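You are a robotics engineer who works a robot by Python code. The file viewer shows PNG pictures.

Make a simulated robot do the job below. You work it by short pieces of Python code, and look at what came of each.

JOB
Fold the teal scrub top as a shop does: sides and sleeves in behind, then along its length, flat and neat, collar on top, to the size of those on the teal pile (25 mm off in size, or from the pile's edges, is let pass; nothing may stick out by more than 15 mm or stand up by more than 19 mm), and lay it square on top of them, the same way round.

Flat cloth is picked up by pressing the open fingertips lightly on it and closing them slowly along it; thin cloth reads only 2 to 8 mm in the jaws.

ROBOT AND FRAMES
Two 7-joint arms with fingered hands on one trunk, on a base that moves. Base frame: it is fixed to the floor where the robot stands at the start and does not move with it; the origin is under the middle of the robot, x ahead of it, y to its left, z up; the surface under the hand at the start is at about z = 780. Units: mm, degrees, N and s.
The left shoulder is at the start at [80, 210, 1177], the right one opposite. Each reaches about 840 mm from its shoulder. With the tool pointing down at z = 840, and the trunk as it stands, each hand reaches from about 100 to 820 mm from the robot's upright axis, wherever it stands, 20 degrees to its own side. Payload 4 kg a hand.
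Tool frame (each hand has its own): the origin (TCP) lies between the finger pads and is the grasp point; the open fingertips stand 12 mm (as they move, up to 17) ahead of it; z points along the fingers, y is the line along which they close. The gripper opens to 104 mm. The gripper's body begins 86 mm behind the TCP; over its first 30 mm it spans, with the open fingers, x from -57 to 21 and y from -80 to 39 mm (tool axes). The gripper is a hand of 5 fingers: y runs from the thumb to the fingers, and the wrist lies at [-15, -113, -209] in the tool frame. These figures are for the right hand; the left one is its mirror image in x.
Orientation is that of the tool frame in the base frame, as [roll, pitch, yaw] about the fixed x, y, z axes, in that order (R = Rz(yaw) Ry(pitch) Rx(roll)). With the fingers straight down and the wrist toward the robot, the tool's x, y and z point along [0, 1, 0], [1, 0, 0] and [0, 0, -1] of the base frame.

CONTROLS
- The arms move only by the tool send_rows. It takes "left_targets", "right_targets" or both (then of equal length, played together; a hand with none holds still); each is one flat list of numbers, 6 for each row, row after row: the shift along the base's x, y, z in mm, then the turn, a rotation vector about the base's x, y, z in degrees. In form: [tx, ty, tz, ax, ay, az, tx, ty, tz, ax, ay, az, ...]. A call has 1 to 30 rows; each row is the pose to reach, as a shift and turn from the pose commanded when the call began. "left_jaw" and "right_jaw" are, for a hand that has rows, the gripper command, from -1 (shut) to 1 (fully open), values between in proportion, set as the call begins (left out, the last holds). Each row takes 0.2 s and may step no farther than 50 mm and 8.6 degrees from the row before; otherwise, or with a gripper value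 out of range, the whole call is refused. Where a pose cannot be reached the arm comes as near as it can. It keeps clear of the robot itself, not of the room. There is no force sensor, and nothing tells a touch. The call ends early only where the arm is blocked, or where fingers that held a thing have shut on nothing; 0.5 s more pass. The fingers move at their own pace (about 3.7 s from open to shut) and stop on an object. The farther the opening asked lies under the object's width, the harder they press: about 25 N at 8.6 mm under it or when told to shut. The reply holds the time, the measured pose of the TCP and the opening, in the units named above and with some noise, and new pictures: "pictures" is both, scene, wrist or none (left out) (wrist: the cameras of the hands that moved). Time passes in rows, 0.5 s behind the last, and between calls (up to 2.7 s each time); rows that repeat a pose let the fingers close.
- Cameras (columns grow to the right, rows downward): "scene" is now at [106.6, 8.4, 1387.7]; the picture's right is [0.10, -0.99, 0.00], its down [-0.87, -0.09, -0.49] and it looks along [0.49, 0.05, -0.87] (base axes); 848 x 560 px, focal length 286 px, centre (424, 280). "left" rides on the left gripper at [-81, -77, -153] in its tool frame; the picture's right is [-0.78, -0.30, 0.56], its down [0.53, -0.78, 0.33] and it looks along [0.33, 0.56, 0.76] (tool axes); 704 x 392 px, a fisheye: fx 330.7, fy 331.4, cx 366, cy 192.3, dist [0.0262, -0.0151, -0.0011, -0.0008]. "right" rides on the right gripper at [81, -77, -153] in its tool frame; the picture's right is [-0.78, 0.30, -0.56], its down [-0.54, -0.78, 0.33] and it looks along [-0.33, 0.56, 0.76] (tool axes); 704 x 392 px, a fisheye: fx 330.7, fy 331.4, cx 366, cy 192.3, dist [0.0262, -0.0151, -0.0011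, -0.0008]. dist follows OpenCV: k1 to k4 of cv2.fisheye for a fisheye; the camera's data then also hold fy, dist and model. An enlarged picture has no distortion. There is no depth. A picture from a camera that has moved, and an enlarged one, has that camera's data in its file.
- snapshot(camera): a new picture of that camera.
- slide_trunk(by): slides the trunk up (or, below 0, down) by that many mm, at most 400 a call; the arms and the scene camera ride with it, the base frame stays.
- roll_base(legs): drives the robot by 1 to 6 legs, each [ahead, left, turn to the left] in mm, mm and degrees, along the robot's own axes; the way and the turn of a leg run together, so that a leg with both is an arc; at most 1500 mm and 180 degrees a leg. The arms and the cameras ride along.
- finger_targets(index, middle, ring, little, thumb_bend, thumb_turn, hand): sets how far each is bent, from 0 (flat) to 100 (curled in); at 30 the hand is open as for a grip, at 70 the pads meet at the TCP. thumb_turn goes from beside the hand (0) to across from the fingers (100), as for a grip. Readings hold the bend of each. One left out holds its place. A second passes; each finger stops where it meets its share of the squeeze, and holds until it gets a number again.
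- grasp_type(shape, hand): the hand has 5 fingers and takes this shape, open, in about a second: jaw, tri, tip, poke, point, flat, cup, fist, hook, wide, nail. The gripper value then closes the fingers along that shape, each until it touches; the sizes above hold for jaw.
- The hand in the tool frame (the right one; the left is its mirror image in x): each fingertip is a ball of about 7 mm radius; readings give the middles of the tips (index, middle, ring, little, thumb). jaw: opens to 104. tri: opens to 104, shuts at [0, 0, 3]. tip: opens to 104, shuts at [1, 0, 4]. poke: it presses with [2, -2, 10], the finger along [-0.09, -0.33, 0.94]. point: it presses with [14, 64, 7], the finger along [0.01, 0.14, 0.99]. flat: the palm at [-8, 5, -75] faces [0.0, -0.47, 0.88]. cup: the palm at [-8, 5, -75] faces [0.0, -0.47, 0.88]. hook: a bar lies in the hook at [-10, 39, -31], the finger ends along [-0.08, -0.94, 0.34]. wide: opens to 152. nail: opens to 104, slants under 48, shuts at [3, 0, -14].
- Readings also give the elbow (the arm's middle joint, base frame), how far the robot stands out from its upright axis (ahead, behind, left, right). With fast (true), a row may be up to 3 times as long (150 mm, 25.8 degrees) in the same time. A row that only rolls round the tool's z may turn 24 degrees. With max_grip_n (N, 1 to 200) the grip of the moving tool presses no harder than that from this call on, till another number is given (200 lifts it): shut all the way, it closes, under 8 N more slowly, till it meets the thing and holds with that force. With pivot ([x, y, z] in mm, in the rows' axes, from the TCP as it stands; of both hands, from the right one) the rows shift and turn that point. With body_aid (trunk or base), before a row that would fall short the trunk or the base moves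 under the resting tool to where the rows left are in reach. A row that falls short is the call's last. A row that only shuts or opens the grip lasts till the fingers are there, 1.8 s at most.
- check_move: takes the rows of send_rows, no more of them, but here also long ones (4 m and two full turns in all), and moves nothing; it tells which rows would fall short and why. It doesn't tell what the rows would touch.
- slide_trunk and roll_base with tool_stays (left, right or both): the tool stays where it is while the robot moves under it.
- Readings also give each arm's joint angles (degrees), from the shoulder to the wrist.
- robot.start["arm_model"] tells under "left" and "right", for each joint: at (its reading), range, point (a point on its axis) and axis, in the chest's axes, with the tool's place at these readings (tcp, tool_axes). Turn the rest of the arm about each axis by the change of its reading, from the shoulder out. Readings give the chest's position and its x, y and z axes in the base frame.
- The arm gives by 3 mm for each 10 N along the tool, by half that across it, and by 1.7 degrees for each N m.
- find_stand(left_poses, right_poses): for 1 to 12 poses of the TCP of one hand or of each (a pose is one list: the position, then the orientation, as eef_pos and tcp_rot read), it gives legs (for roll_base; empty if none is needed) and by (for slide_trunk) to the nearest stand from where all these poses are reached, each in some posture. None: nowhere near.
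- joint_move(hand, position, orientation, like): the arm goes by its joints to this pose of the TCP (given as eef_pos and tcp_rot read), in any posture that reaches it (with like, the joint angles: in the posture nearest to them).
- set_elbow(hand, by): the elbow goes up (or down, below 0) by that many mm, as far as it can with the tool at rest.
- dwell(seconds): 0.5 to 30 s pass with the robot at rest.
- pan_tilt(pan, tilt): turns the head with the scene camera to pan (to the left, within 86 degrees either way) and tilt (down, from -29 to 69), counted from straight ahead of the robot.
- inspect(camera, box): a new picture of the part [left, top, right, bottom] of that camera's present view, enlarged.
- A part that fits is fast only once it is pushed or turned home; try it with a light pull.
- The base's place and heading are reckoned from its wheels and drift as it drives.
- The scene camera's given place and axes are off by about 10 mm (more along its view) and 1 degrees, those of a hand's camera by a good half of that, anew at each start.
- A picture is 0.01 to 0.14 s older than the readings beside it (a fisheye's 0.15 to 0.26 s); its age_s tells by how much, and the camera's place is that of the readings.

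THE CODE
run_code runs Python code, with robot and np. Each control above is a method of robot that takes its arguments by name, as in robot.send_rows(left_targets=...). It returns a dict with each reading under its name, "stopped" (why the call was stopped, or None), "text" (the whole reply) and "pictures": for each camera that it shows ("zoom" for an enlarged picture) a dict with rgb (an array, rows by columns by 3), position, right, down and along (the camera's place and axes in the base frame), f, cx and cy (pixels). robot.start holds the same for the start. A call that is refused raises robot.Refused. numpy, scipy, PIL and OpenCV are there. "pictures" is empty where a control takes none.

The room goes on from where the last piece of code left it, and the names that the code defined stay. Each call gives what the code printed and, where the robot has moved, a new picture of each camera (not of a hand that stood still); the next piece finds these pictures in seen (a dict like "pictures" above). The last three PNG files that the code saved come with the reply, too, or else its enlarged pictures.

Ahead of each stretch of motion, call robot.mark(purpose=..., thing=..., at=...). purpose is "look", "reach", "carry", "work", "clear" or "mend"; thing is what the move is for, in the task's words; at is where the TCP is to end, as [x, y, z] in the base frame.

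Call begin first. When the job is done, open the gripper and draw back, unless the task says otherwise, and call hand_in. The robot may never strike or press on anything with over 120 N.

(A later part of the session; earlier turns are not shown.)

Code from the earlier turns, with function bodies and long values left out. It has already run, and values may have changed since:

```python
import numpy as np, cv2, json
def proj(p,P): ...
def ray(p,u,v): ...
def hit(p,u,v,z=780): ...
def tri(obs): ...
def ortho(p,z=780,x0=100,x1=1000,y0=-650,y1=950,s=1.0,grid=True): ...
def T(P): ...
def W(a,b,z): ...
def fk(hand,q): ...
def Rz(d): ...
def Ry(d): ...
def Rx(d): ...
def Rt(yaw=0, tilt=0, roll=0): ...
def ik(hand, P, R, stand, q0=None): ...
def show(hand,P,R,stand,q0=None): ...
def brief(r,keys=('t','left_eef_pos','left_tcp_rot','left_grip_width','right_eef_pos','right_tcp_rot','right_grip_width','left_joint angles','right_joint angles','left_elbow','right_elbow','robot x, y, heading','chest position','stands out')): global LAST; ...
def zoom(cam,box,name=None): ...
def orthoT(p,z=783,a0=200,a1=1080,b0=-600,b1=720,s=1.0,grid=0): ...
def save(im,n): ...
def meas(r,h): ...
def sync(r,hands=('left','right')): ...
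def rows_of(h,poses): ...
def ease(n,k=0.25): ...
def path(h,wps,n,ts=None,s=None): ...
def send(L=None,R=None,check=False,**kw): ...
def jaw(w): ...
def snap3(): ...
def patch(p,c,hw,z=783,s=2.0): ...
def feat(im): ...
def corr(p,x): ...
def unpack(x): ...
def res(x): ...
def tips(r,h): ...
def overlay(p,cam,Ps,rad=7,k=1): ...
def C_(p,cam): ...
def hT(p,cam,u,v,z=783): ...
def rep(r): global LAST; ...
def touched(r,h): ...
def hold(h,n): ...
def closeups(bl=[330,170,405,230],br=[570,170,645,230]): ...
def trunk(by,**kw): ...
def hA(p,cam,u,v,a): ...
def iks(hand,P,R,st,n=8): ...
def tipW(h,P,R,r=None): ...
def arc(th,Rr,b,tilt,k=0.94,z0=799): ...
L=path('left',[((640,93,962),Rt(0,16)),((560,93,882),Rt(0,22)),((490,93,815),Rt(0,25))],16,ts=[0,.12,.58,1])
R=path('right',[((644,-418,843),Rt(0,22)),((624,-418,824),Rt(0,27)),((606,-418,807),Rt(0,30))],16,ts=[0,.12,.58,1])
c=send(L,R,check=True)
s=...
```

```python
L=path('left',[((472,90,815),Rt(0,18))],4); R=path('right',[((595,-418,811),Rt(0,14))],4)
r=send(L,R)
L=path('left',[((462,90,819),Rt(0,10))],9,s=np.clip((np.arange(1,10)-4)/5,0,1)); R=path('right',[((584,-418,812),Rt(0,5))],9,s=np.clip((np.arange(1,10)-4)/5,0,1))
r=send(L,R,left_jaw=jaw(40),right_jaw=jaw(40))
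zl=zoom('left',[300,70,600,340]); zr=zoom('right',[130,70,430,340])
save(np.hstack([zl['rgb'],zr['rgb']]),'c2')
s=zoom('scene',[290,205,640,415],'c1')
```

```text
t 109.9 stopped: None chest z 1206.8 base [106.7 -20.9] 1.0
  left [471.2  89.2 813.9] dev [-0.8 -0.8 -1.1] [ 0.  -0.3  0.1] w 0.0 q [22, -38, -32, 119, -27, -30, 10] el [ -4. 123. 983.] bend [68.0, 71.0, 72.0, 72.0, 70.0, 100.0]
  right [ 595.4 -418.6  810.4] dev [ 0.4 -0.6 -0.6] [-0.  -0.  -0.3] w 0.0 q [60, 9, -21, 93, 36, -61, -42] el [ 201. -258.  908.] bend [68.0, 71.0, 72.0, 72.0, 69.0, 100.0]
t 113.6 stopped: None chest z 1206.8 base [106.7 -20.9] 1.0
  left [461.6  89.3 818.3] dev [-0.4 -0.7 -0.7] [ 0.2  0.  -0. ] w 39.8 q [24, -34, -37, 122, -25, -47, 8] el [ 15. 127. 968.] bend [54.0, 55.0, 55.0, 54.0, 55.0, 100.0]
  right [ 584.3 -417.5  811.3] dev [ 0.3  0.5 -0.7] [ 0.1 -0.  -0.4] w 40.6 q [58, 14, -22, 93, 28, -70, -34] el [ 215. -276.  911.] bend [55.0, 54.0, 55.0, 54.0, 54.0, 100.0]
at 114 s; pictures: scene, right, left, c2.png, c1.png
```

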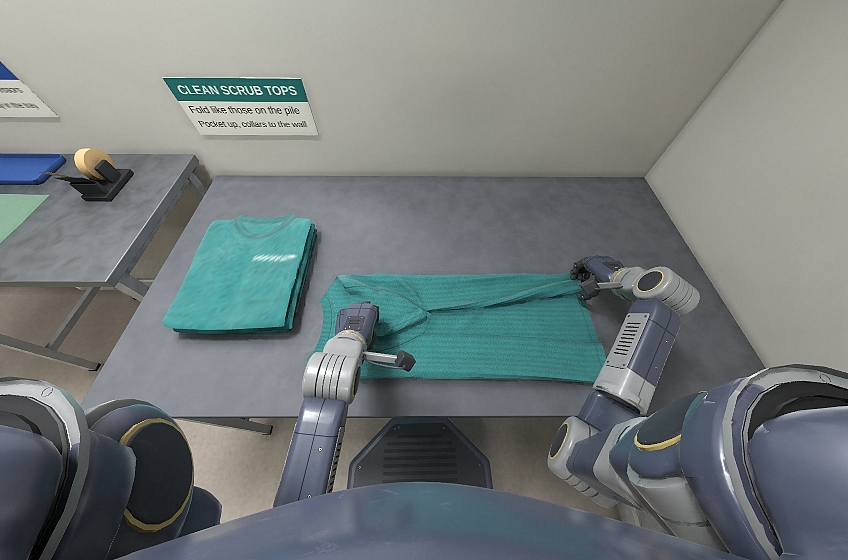

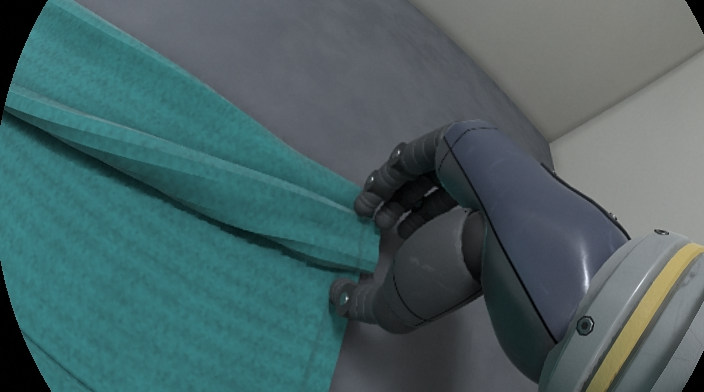

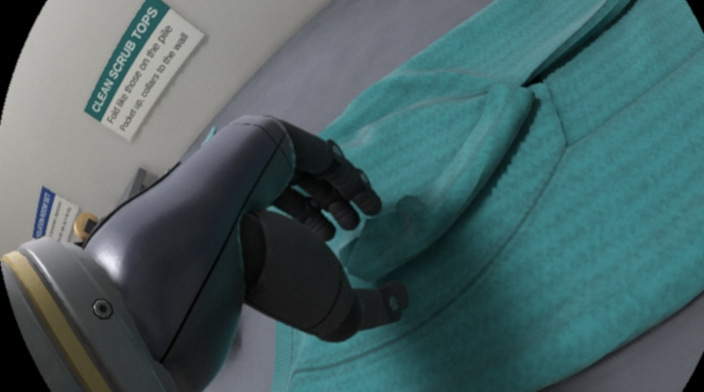

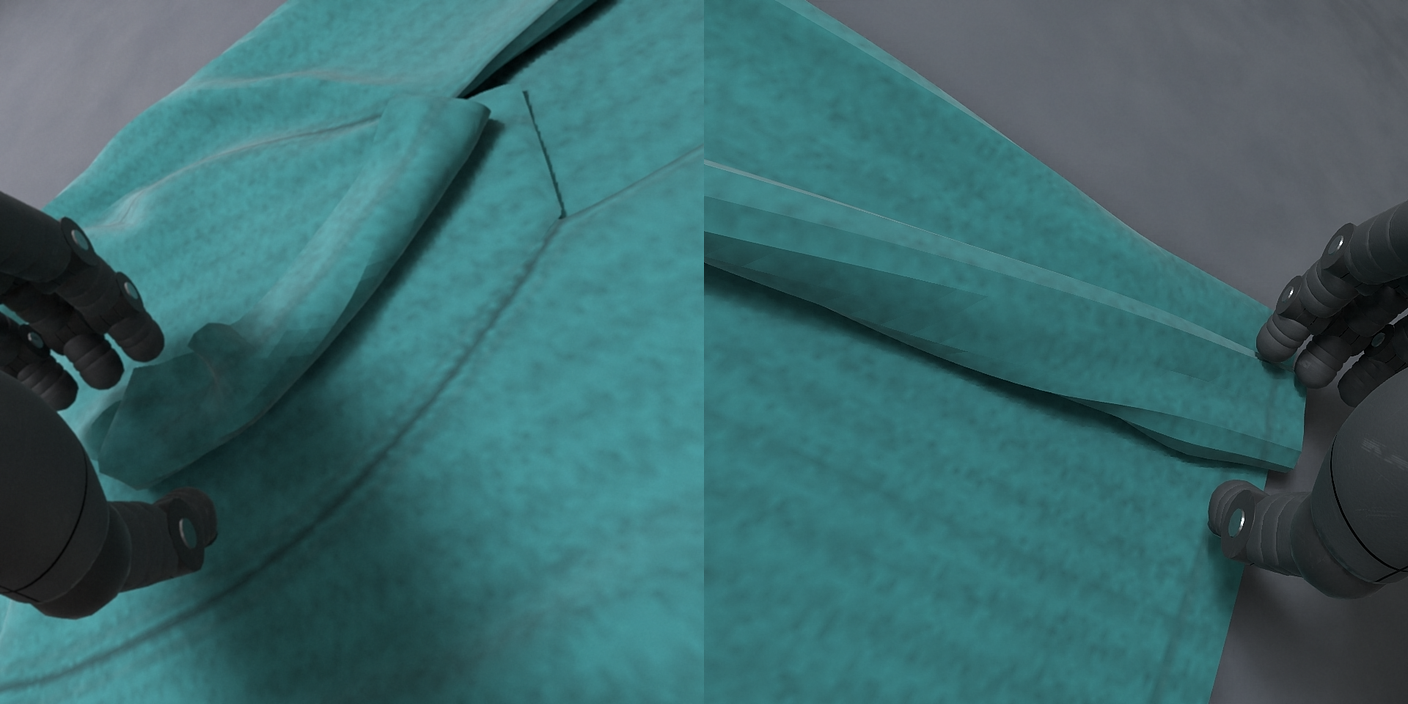

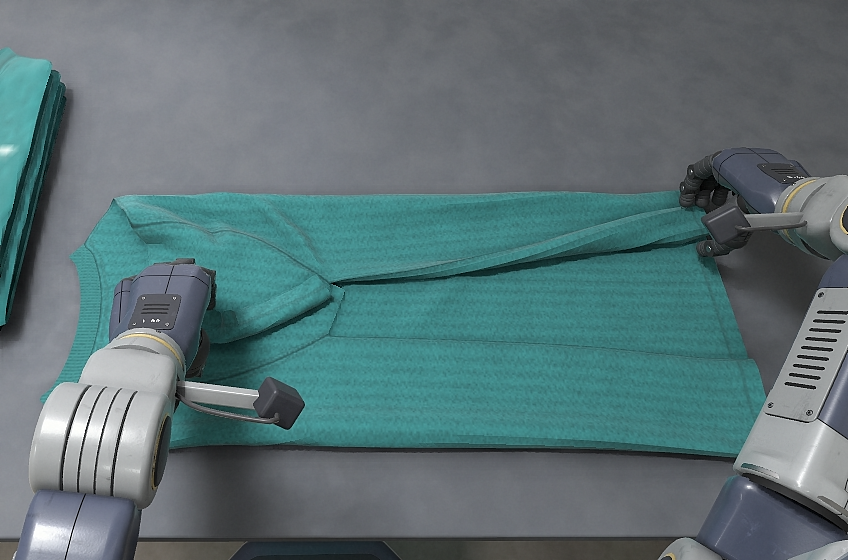

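```python
P3=snap3()
a=orthoT(C_(P3['left'],'left'),z=788,a0=380,a1=660,b0=-120,b1=160,s=2.5,grid=25)
b=orthoT(C_(P3['right'],'right'),z=787,a0=430,a1=710,b0=-470,b1=-190,s=2.5,grid=25)
save(np.hstack([a,b]),'o1')
save(orthoT(C_(s,'scene'),z=785,a0=330,a1=700,b0=-480,b1=260,s=2,grid=50),'o2')
zz=zoom('scene',[360,265,470,345],'c1')
```

```text
at 114 s; pictures: o1.png, o2.png, c1.png
```

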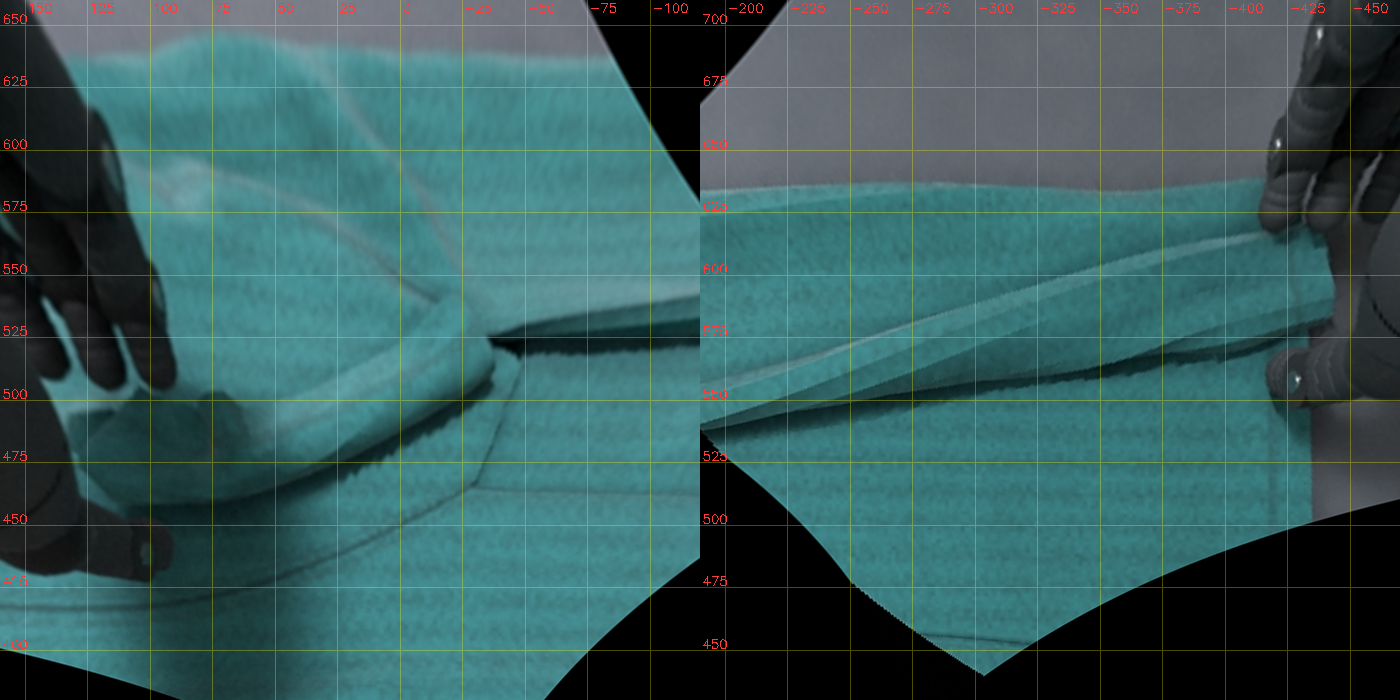

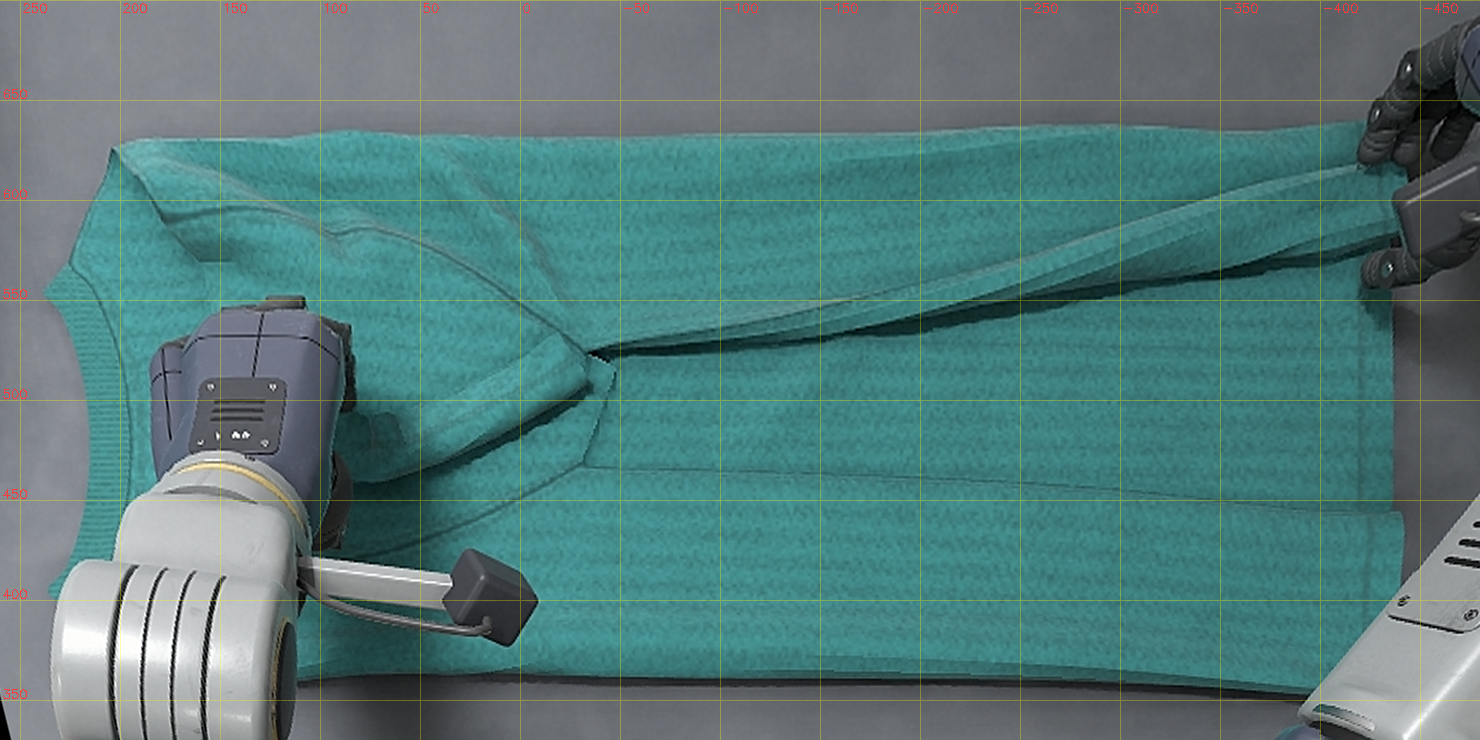

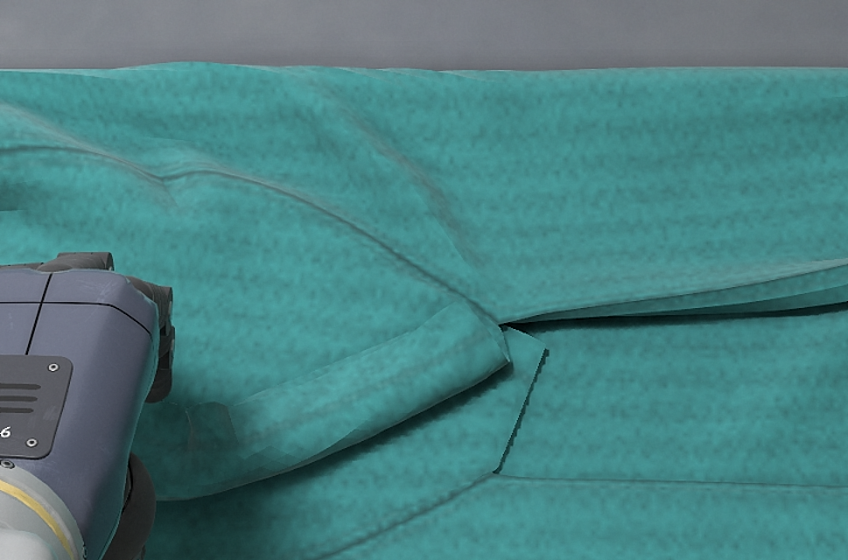

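```python
robot.mark(purpose='work',thing='teal scrub top: brush the second side and sleeve flat',at=W(500,-385,803).round(0).tolist())
Rb=Rt(0,-13)
def ftcp(h,a,b,z,Rm=Rb):
    o=Rm@np.array([2.5 if h=='left' else -2.5,27,4.0]); return (np.array([a-o[0],b-o[1],z]),Rm)
L=path('left',[ftcp('left',516,58,822),ftcp('left',516,52,804.5)],7); R=path('right',[ftcp('right',622,-392,820),ftcp('right',622,-388,803)],7)
r=send(L,R)
L=path('left',[ftcp('left',465,44,804.5)],7); R=path('right',[ftcp('right',572,-388,802.5)],7)
r=send(L,R)
zl=zoom('left',[300,90,600,340]); zr=zoom('right',[130,70,430,340])
save(np.hstack([zl['rgb'],zr['rgb']]),'c2')
s=zoom('scene',[290,205,640,415],'c1')
```

```text
t 115.4 stopped: None chest z 1207.1 base [106.6 -20.8] 1.0
  left [489.9  49.2 803.8] dev [-0.7 -0.3 -0.7] [-0.  -0.1 -0. ] w 39.8 q [33, 8, -67, 108, -6, -90, 33] el [204. 227. 909.] bend [55.0, 55.0, 55.0, 54.0, 55.0, 100.0]
  right [ 596.2 -384.9  803.2] dev [-0.4  0.6  0.2] [-0.2  0.  -0.4] w 40.6 q [49, 26, -30, 84, 20, -83, -16] el [ 259. -320.  929.] bend [55.0, 55.0, 55.0, 54.0, 54.0, 100.0]
t 117.1 stopped: None chest z 1207.7 base [106.7 -20.9] 1.0
  left [439.4  41.4 804.1] dev [-0.2 -0.1 -0.4] [-0.1 -0.2  0. ] w 39.8 q [37, -12, -66, 115, -21, -87, 22] el [118. 164. 916.] bend [55.0, 55.0, 55.0, 54.0, 55.0, 100.0]
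  right [ 546.3 -385.1  801.9] dev [-0.3  0.4 -0.6] [-0.2 -0.1 -0.4] w 41.0 q [55, 17, -29, 94, 18, -86, -22] el [ 225. -291.  916.] bend [55.0, 55.0, 55.0, 54.0, 54.0, 100.0]
at 117 s; pictures: scene, right, left, c2.png, c1.png
```

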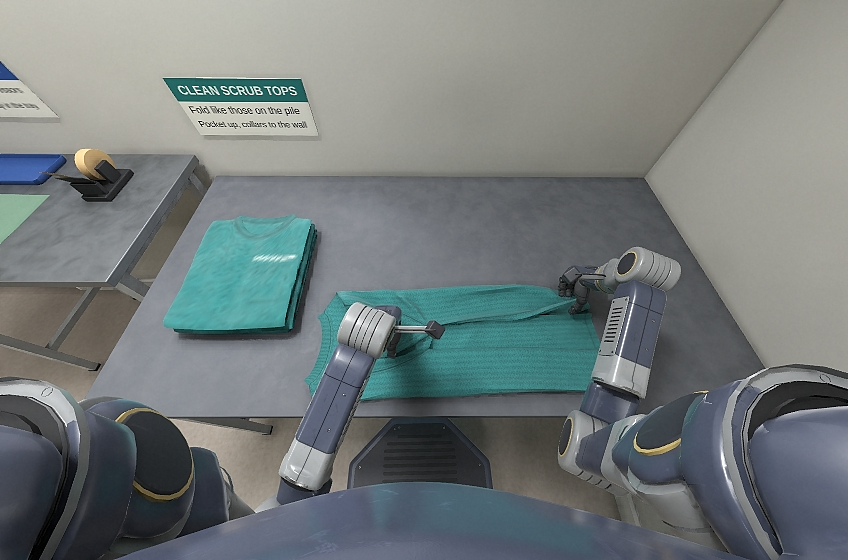

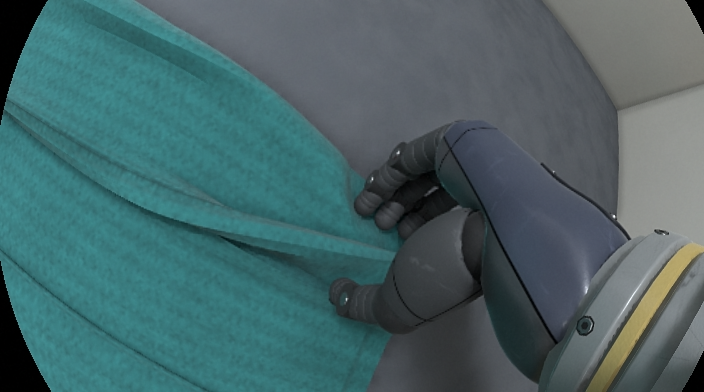

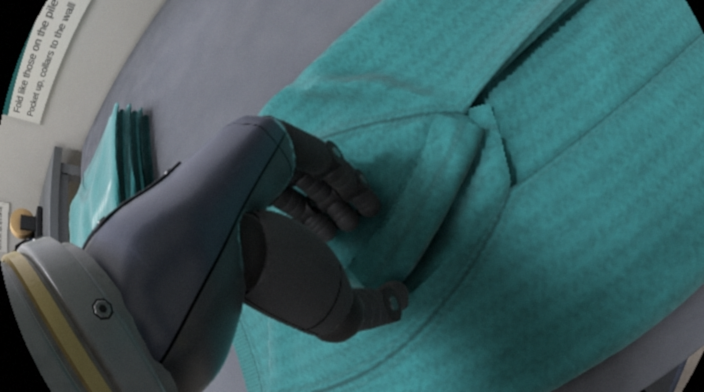

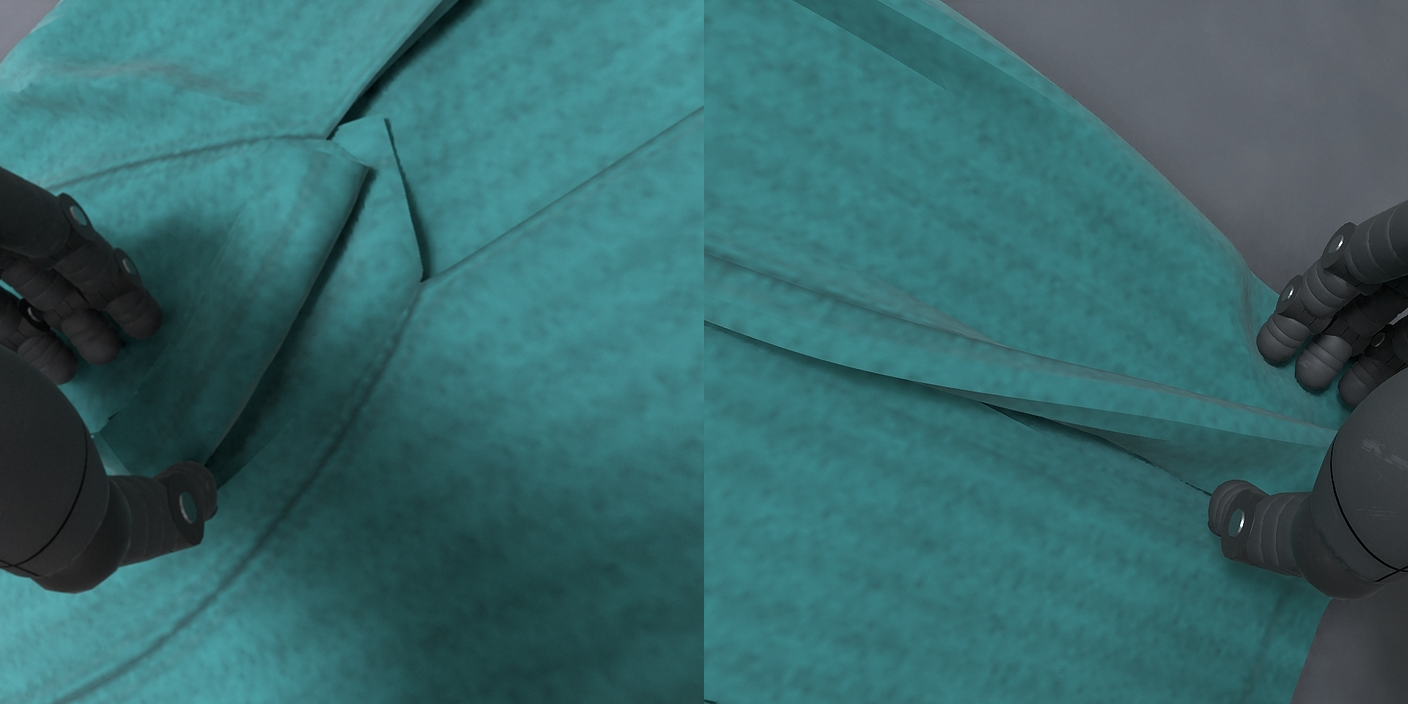

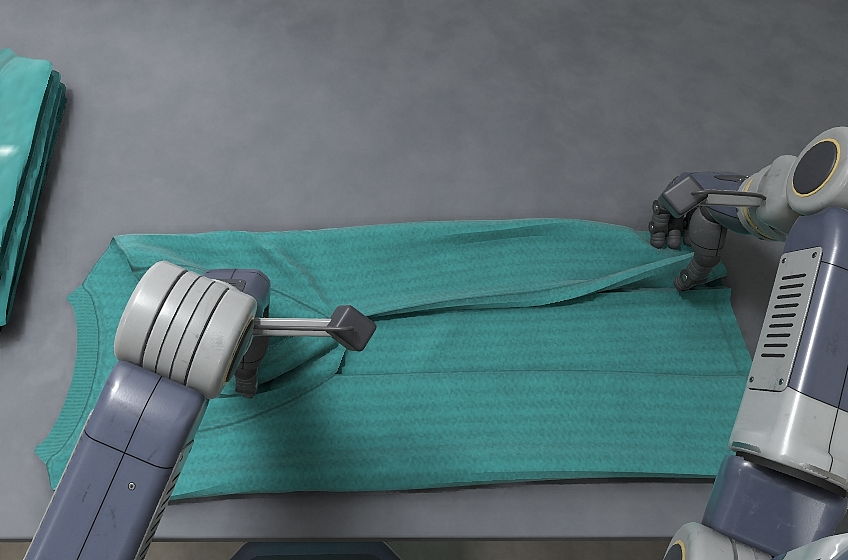

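```python
P3=snap3()
a=orthoT(C_(P3['left'],'left'),z=788,a0=330,a1=610,b0=-120,b1=160,s=2.5,grid=25)
b=orthoT(C_(P3['right'],'right'),z=787,a0=400,a1=680,b0=-470,b1=-190,s=2.5,grid=25)
save(np.hstack([a,b]),'o1')
save(orthoT(C_(s,'scene'),z=785,a0=280,a1=680,b0=-480,b1=260,s=2,grid=50),'o2')
zz=zoom('scene',[500,265,620,345],'c1')
```

```text
at 117 s; pictures: o1.png, o2.png, c1.png
```

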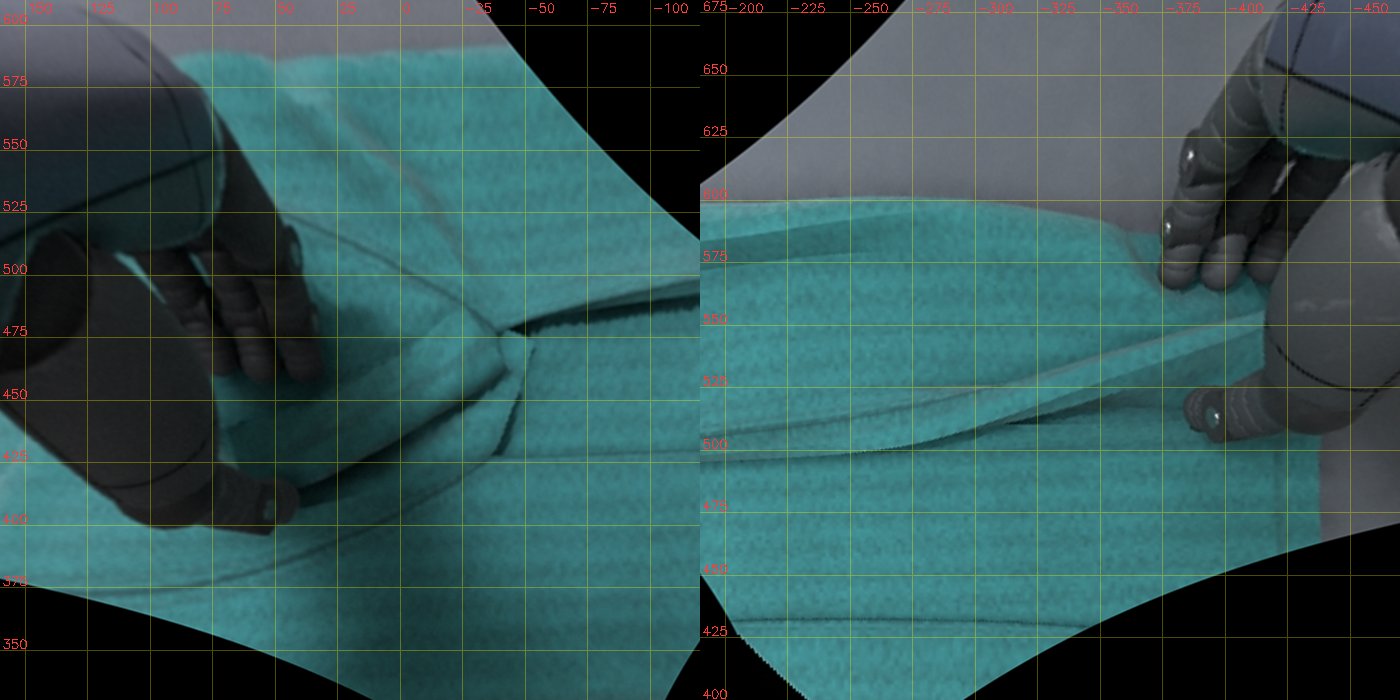

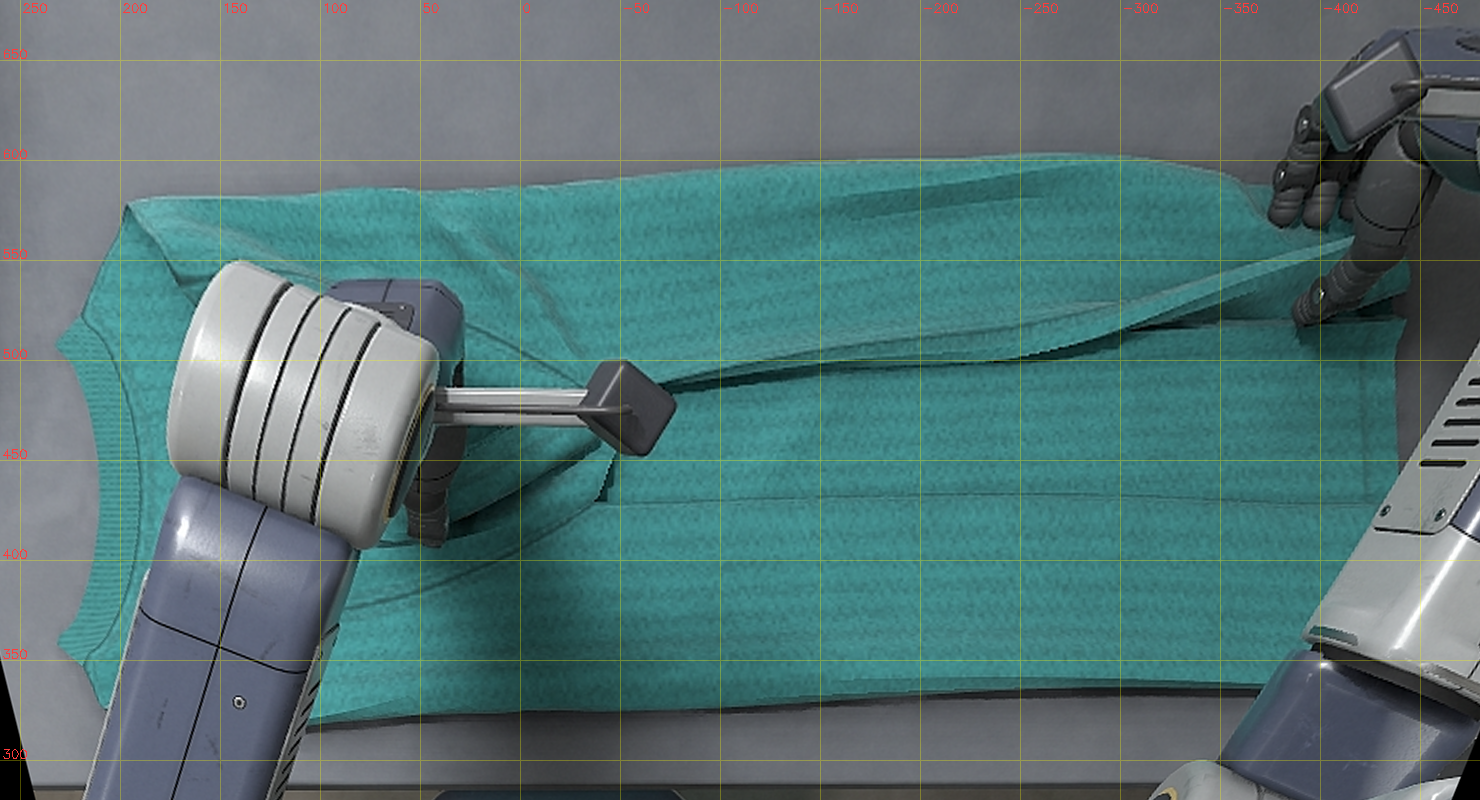

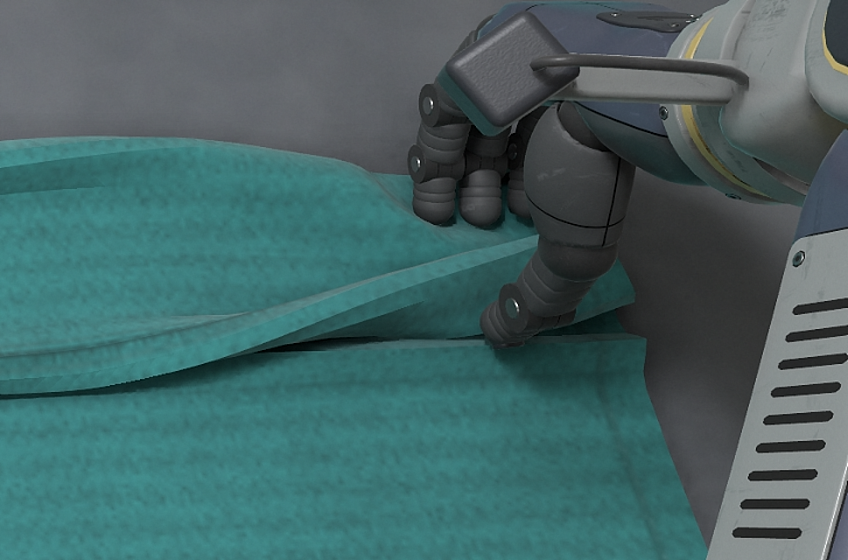

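```python
robot.mark(purpose='mend',thing='teal scrub top: slide the strip back straight',at=W(590,-385,802).round(0).tolist())
L=path('left',[ftcp('left',497,47,804.5)],8); R=path('right',[ftcp('right',620,-388,802.3)],8)
r=send(L,R)
P3=snap3()
a=orthoT(C_(P3['left'],'left'),z=788,a0=350,a1=630,b0=-120,b1=160,s=2.5,grid=25)
b=orthoT(C_(P3['right'],'right'),z=787,a0=430,a1=710,b0=-470,b1=-190,s=2.5,grid=25)
save(np.hstack([a,b]),'o1')
s=zoom('scene',[290,205,640,415]);save(orthoT(C_(s,'scene'),z=785,a0=280,a1=680,b0=-480,b1=260,s=2,grid=50),'o2')
zz=zoom('scene',[500,255,620,335],'c1')
```

```text
t 119.0 stopped: None chest z 1207.7 base [106.6 -20.8] 1.0
  left [470.8  44.6 803.8] dev [-0.7  0.1 -0.7] [ 0.  -0.2 -0. ] w 40.2 q [38, 2, -72, 110, -11, -90, 31] el [177. 210. 908.] bend [55.0, 55.0, 55.0, 54.0, 55.0, 100.0]
  right [ 594.4 -385.7  802.1] dev [-0.2 -0.2 -0.2] [-0.2  0.  -0.4] w 41.0 q [49, 25, -29, 85, 19, -83, -17] el [ 259. -318.  929.] bend [55.0, 55.0, 55.0, 54.0, 54.0, 100.0]
at 119 s; pictures: scene, right, left, o1.png, o2.png, c1.png
```

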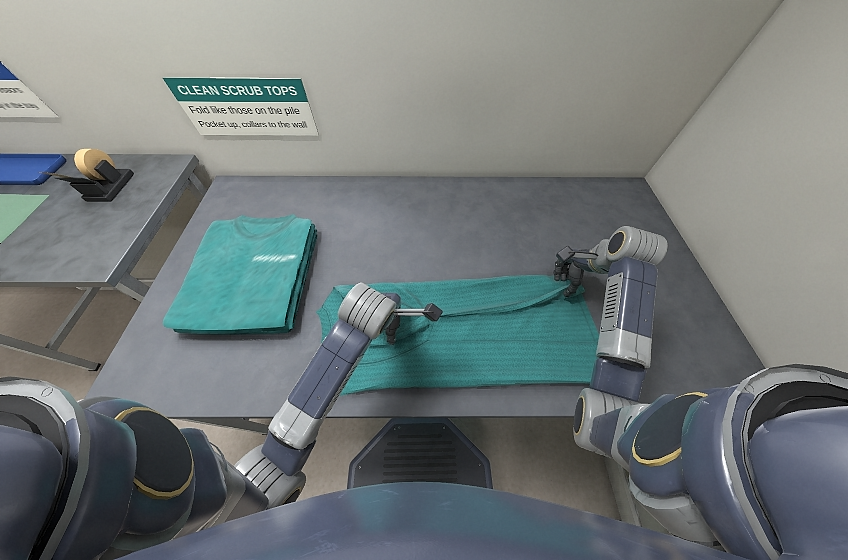

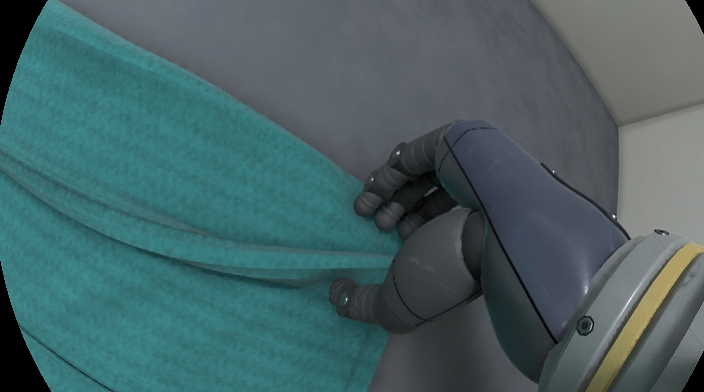

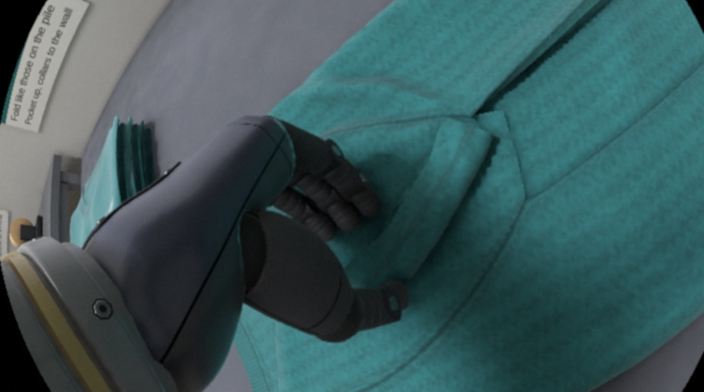

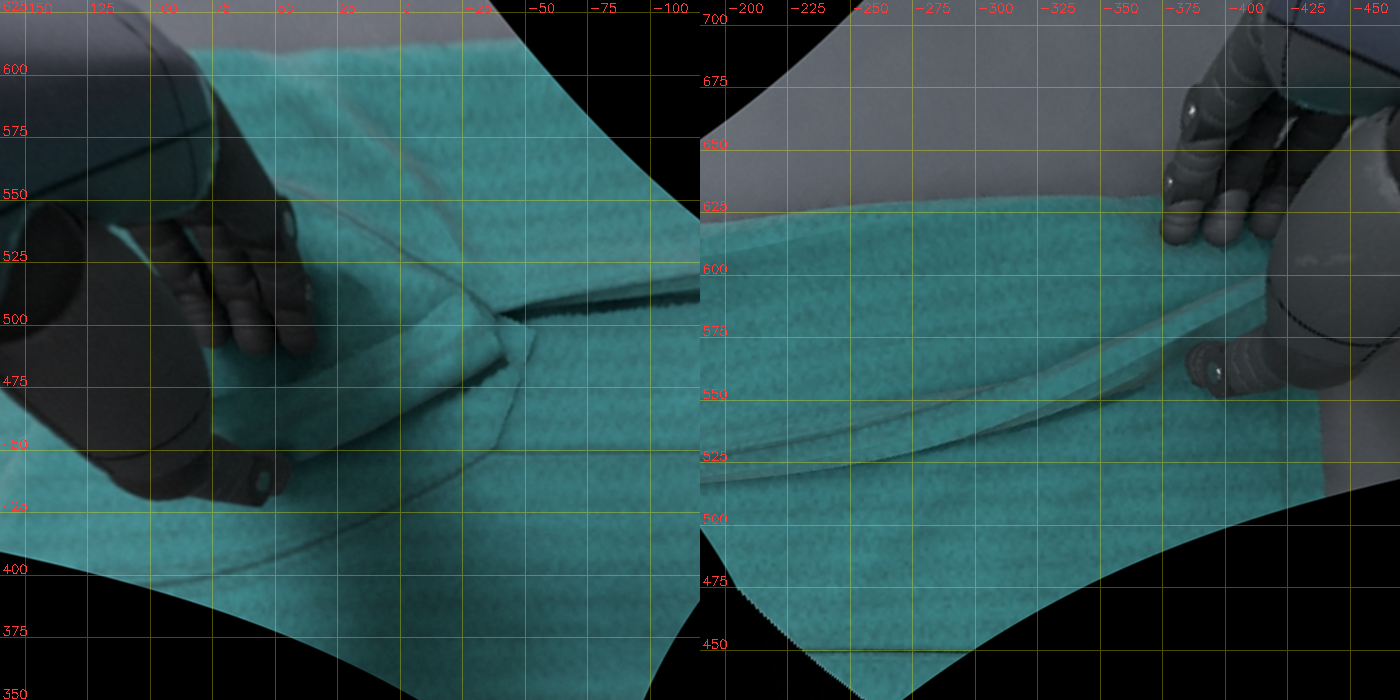

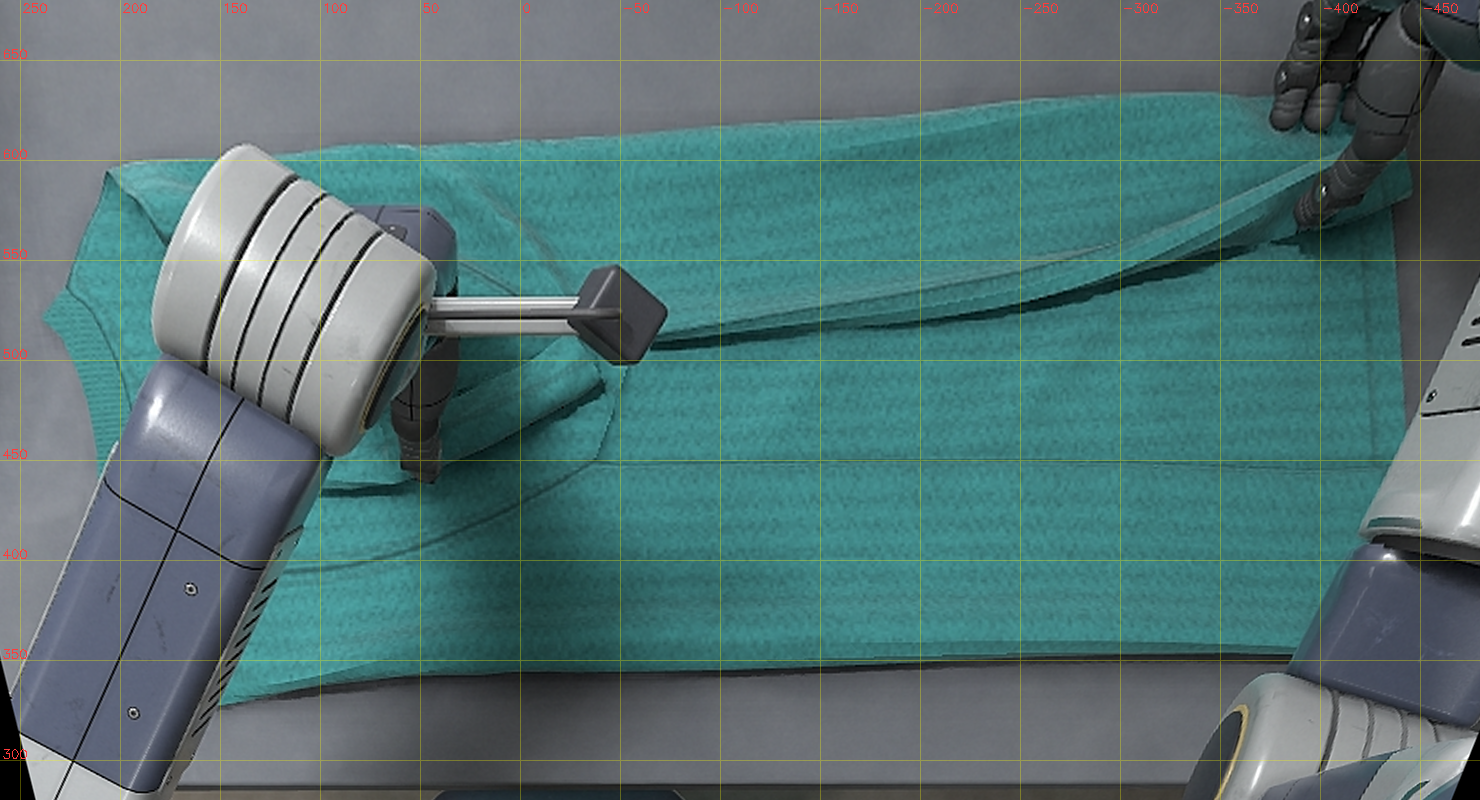

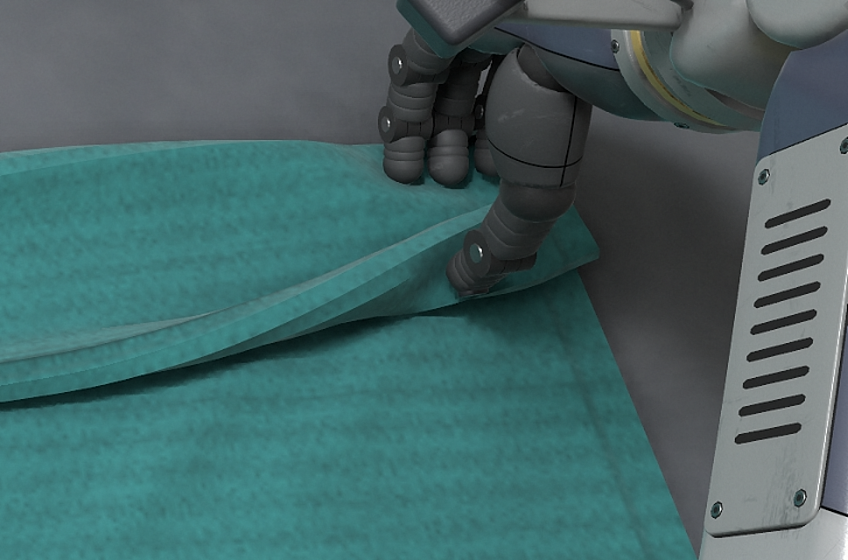

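```python
robot.mark(purpose='work',thing='teal scrub top: spread the curled edge and cuff flat',at=W(488,38,797).round(0).tolist())
Rl=Rz(15)@Rt(0,-4)
L=path('left',[((474,43,824),Rt(5,-10)),((488,38,822),Rl)],8,ts=[0,.35,1])
# right: roll about the fingertips so that the thumb comes down on the free end
Rr=Rt(0,-2.5); o=Rr@np.array([-2.5,27,4.0]); Pr=np.array([623-o[0],-388-o[1],796.2])
R=path('right',[(Pr,Rr)],8)
r=send(L,R,left_jaw=jaw(14))
r=send(path('left',[((488,38,798.5),Rl)],4),None)
print(r['left_fingertips'],r['right_fingertips'])
zl=zoom('left',[300,130,530,340]); zr=zoom('right',[200,130,430,340])
save(np.hstack([zl['rgb'],zr['rgb']]),'c2')
zz=zoom('scene',[500,255,620,335],'c1')
```

```text
t 120.5 stopped: stopped in row 5 (left hand): the held thing left the tool; the commanded pose is now the measured one chest z 1207.7 base [106.6 -20.8] 1.0
  left [477.5  41.1 823.3] dev [-10.5   3.1   1.3] [-0.6  3.3 -5.9] w 12.9 q [34, 4, -73, 112, -18, -93, 44] el [185. 216. 908.] bend [65.0, 65.0, 64.0, 65.0, 65.0, 100.0]
  right [ 595.5 -385.   798.8] dev [-0.7  0.5  2.6] [ 0.1  4.1 -0.3] w 39.8 q [51, 20, -28, 88, 20, -77, -20] el [ 240. -301.  920.] bend [55.0, 55.0, 55.0, 54.0, 54.0, 100.0]
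t 121.8 stopped: None chest z 1207.7 base [106.6 -20.8] 1.0
  left [477.2  41.2 800.5] dev [-10.8   3.2   2. ] [-0.6  3.3 -6. ] w 13.3 q [36, -3, -71, 110, -22, -86, 40] el [155. 194. 909.] bend [65.0, 65.0, 64.0, 65.0, 65.0, 100.0]
  right [ 595.  -384.6  799.1] dev [-1.2  0.9  2.9] [ 0.1  4.2 -0.4] w 41.0 q [51, 20, -28, 88, 20, -77, -20] el [ 240. -301.  920.] bend [54.0, 54.0, 55.0, 54.0, 54.0, 100.0]
[[-6.3, 14.3, 4.1], [11.4, 13.2, 4.7], [27.1, 14.4, 1.1], [43.4, 16.3, -11.6], [0.2, -15.5, 2.4]] [[5.6, 27.0, 3.7], [-10.9, 28.9, 3.9], [-26.5, 27.4, -0.3], [-42.0, 30.1, -11.7], [0.2, -27.5, 3.6]]
at 123 s; pictures: scene, right, left, c2.png, c1.png
```

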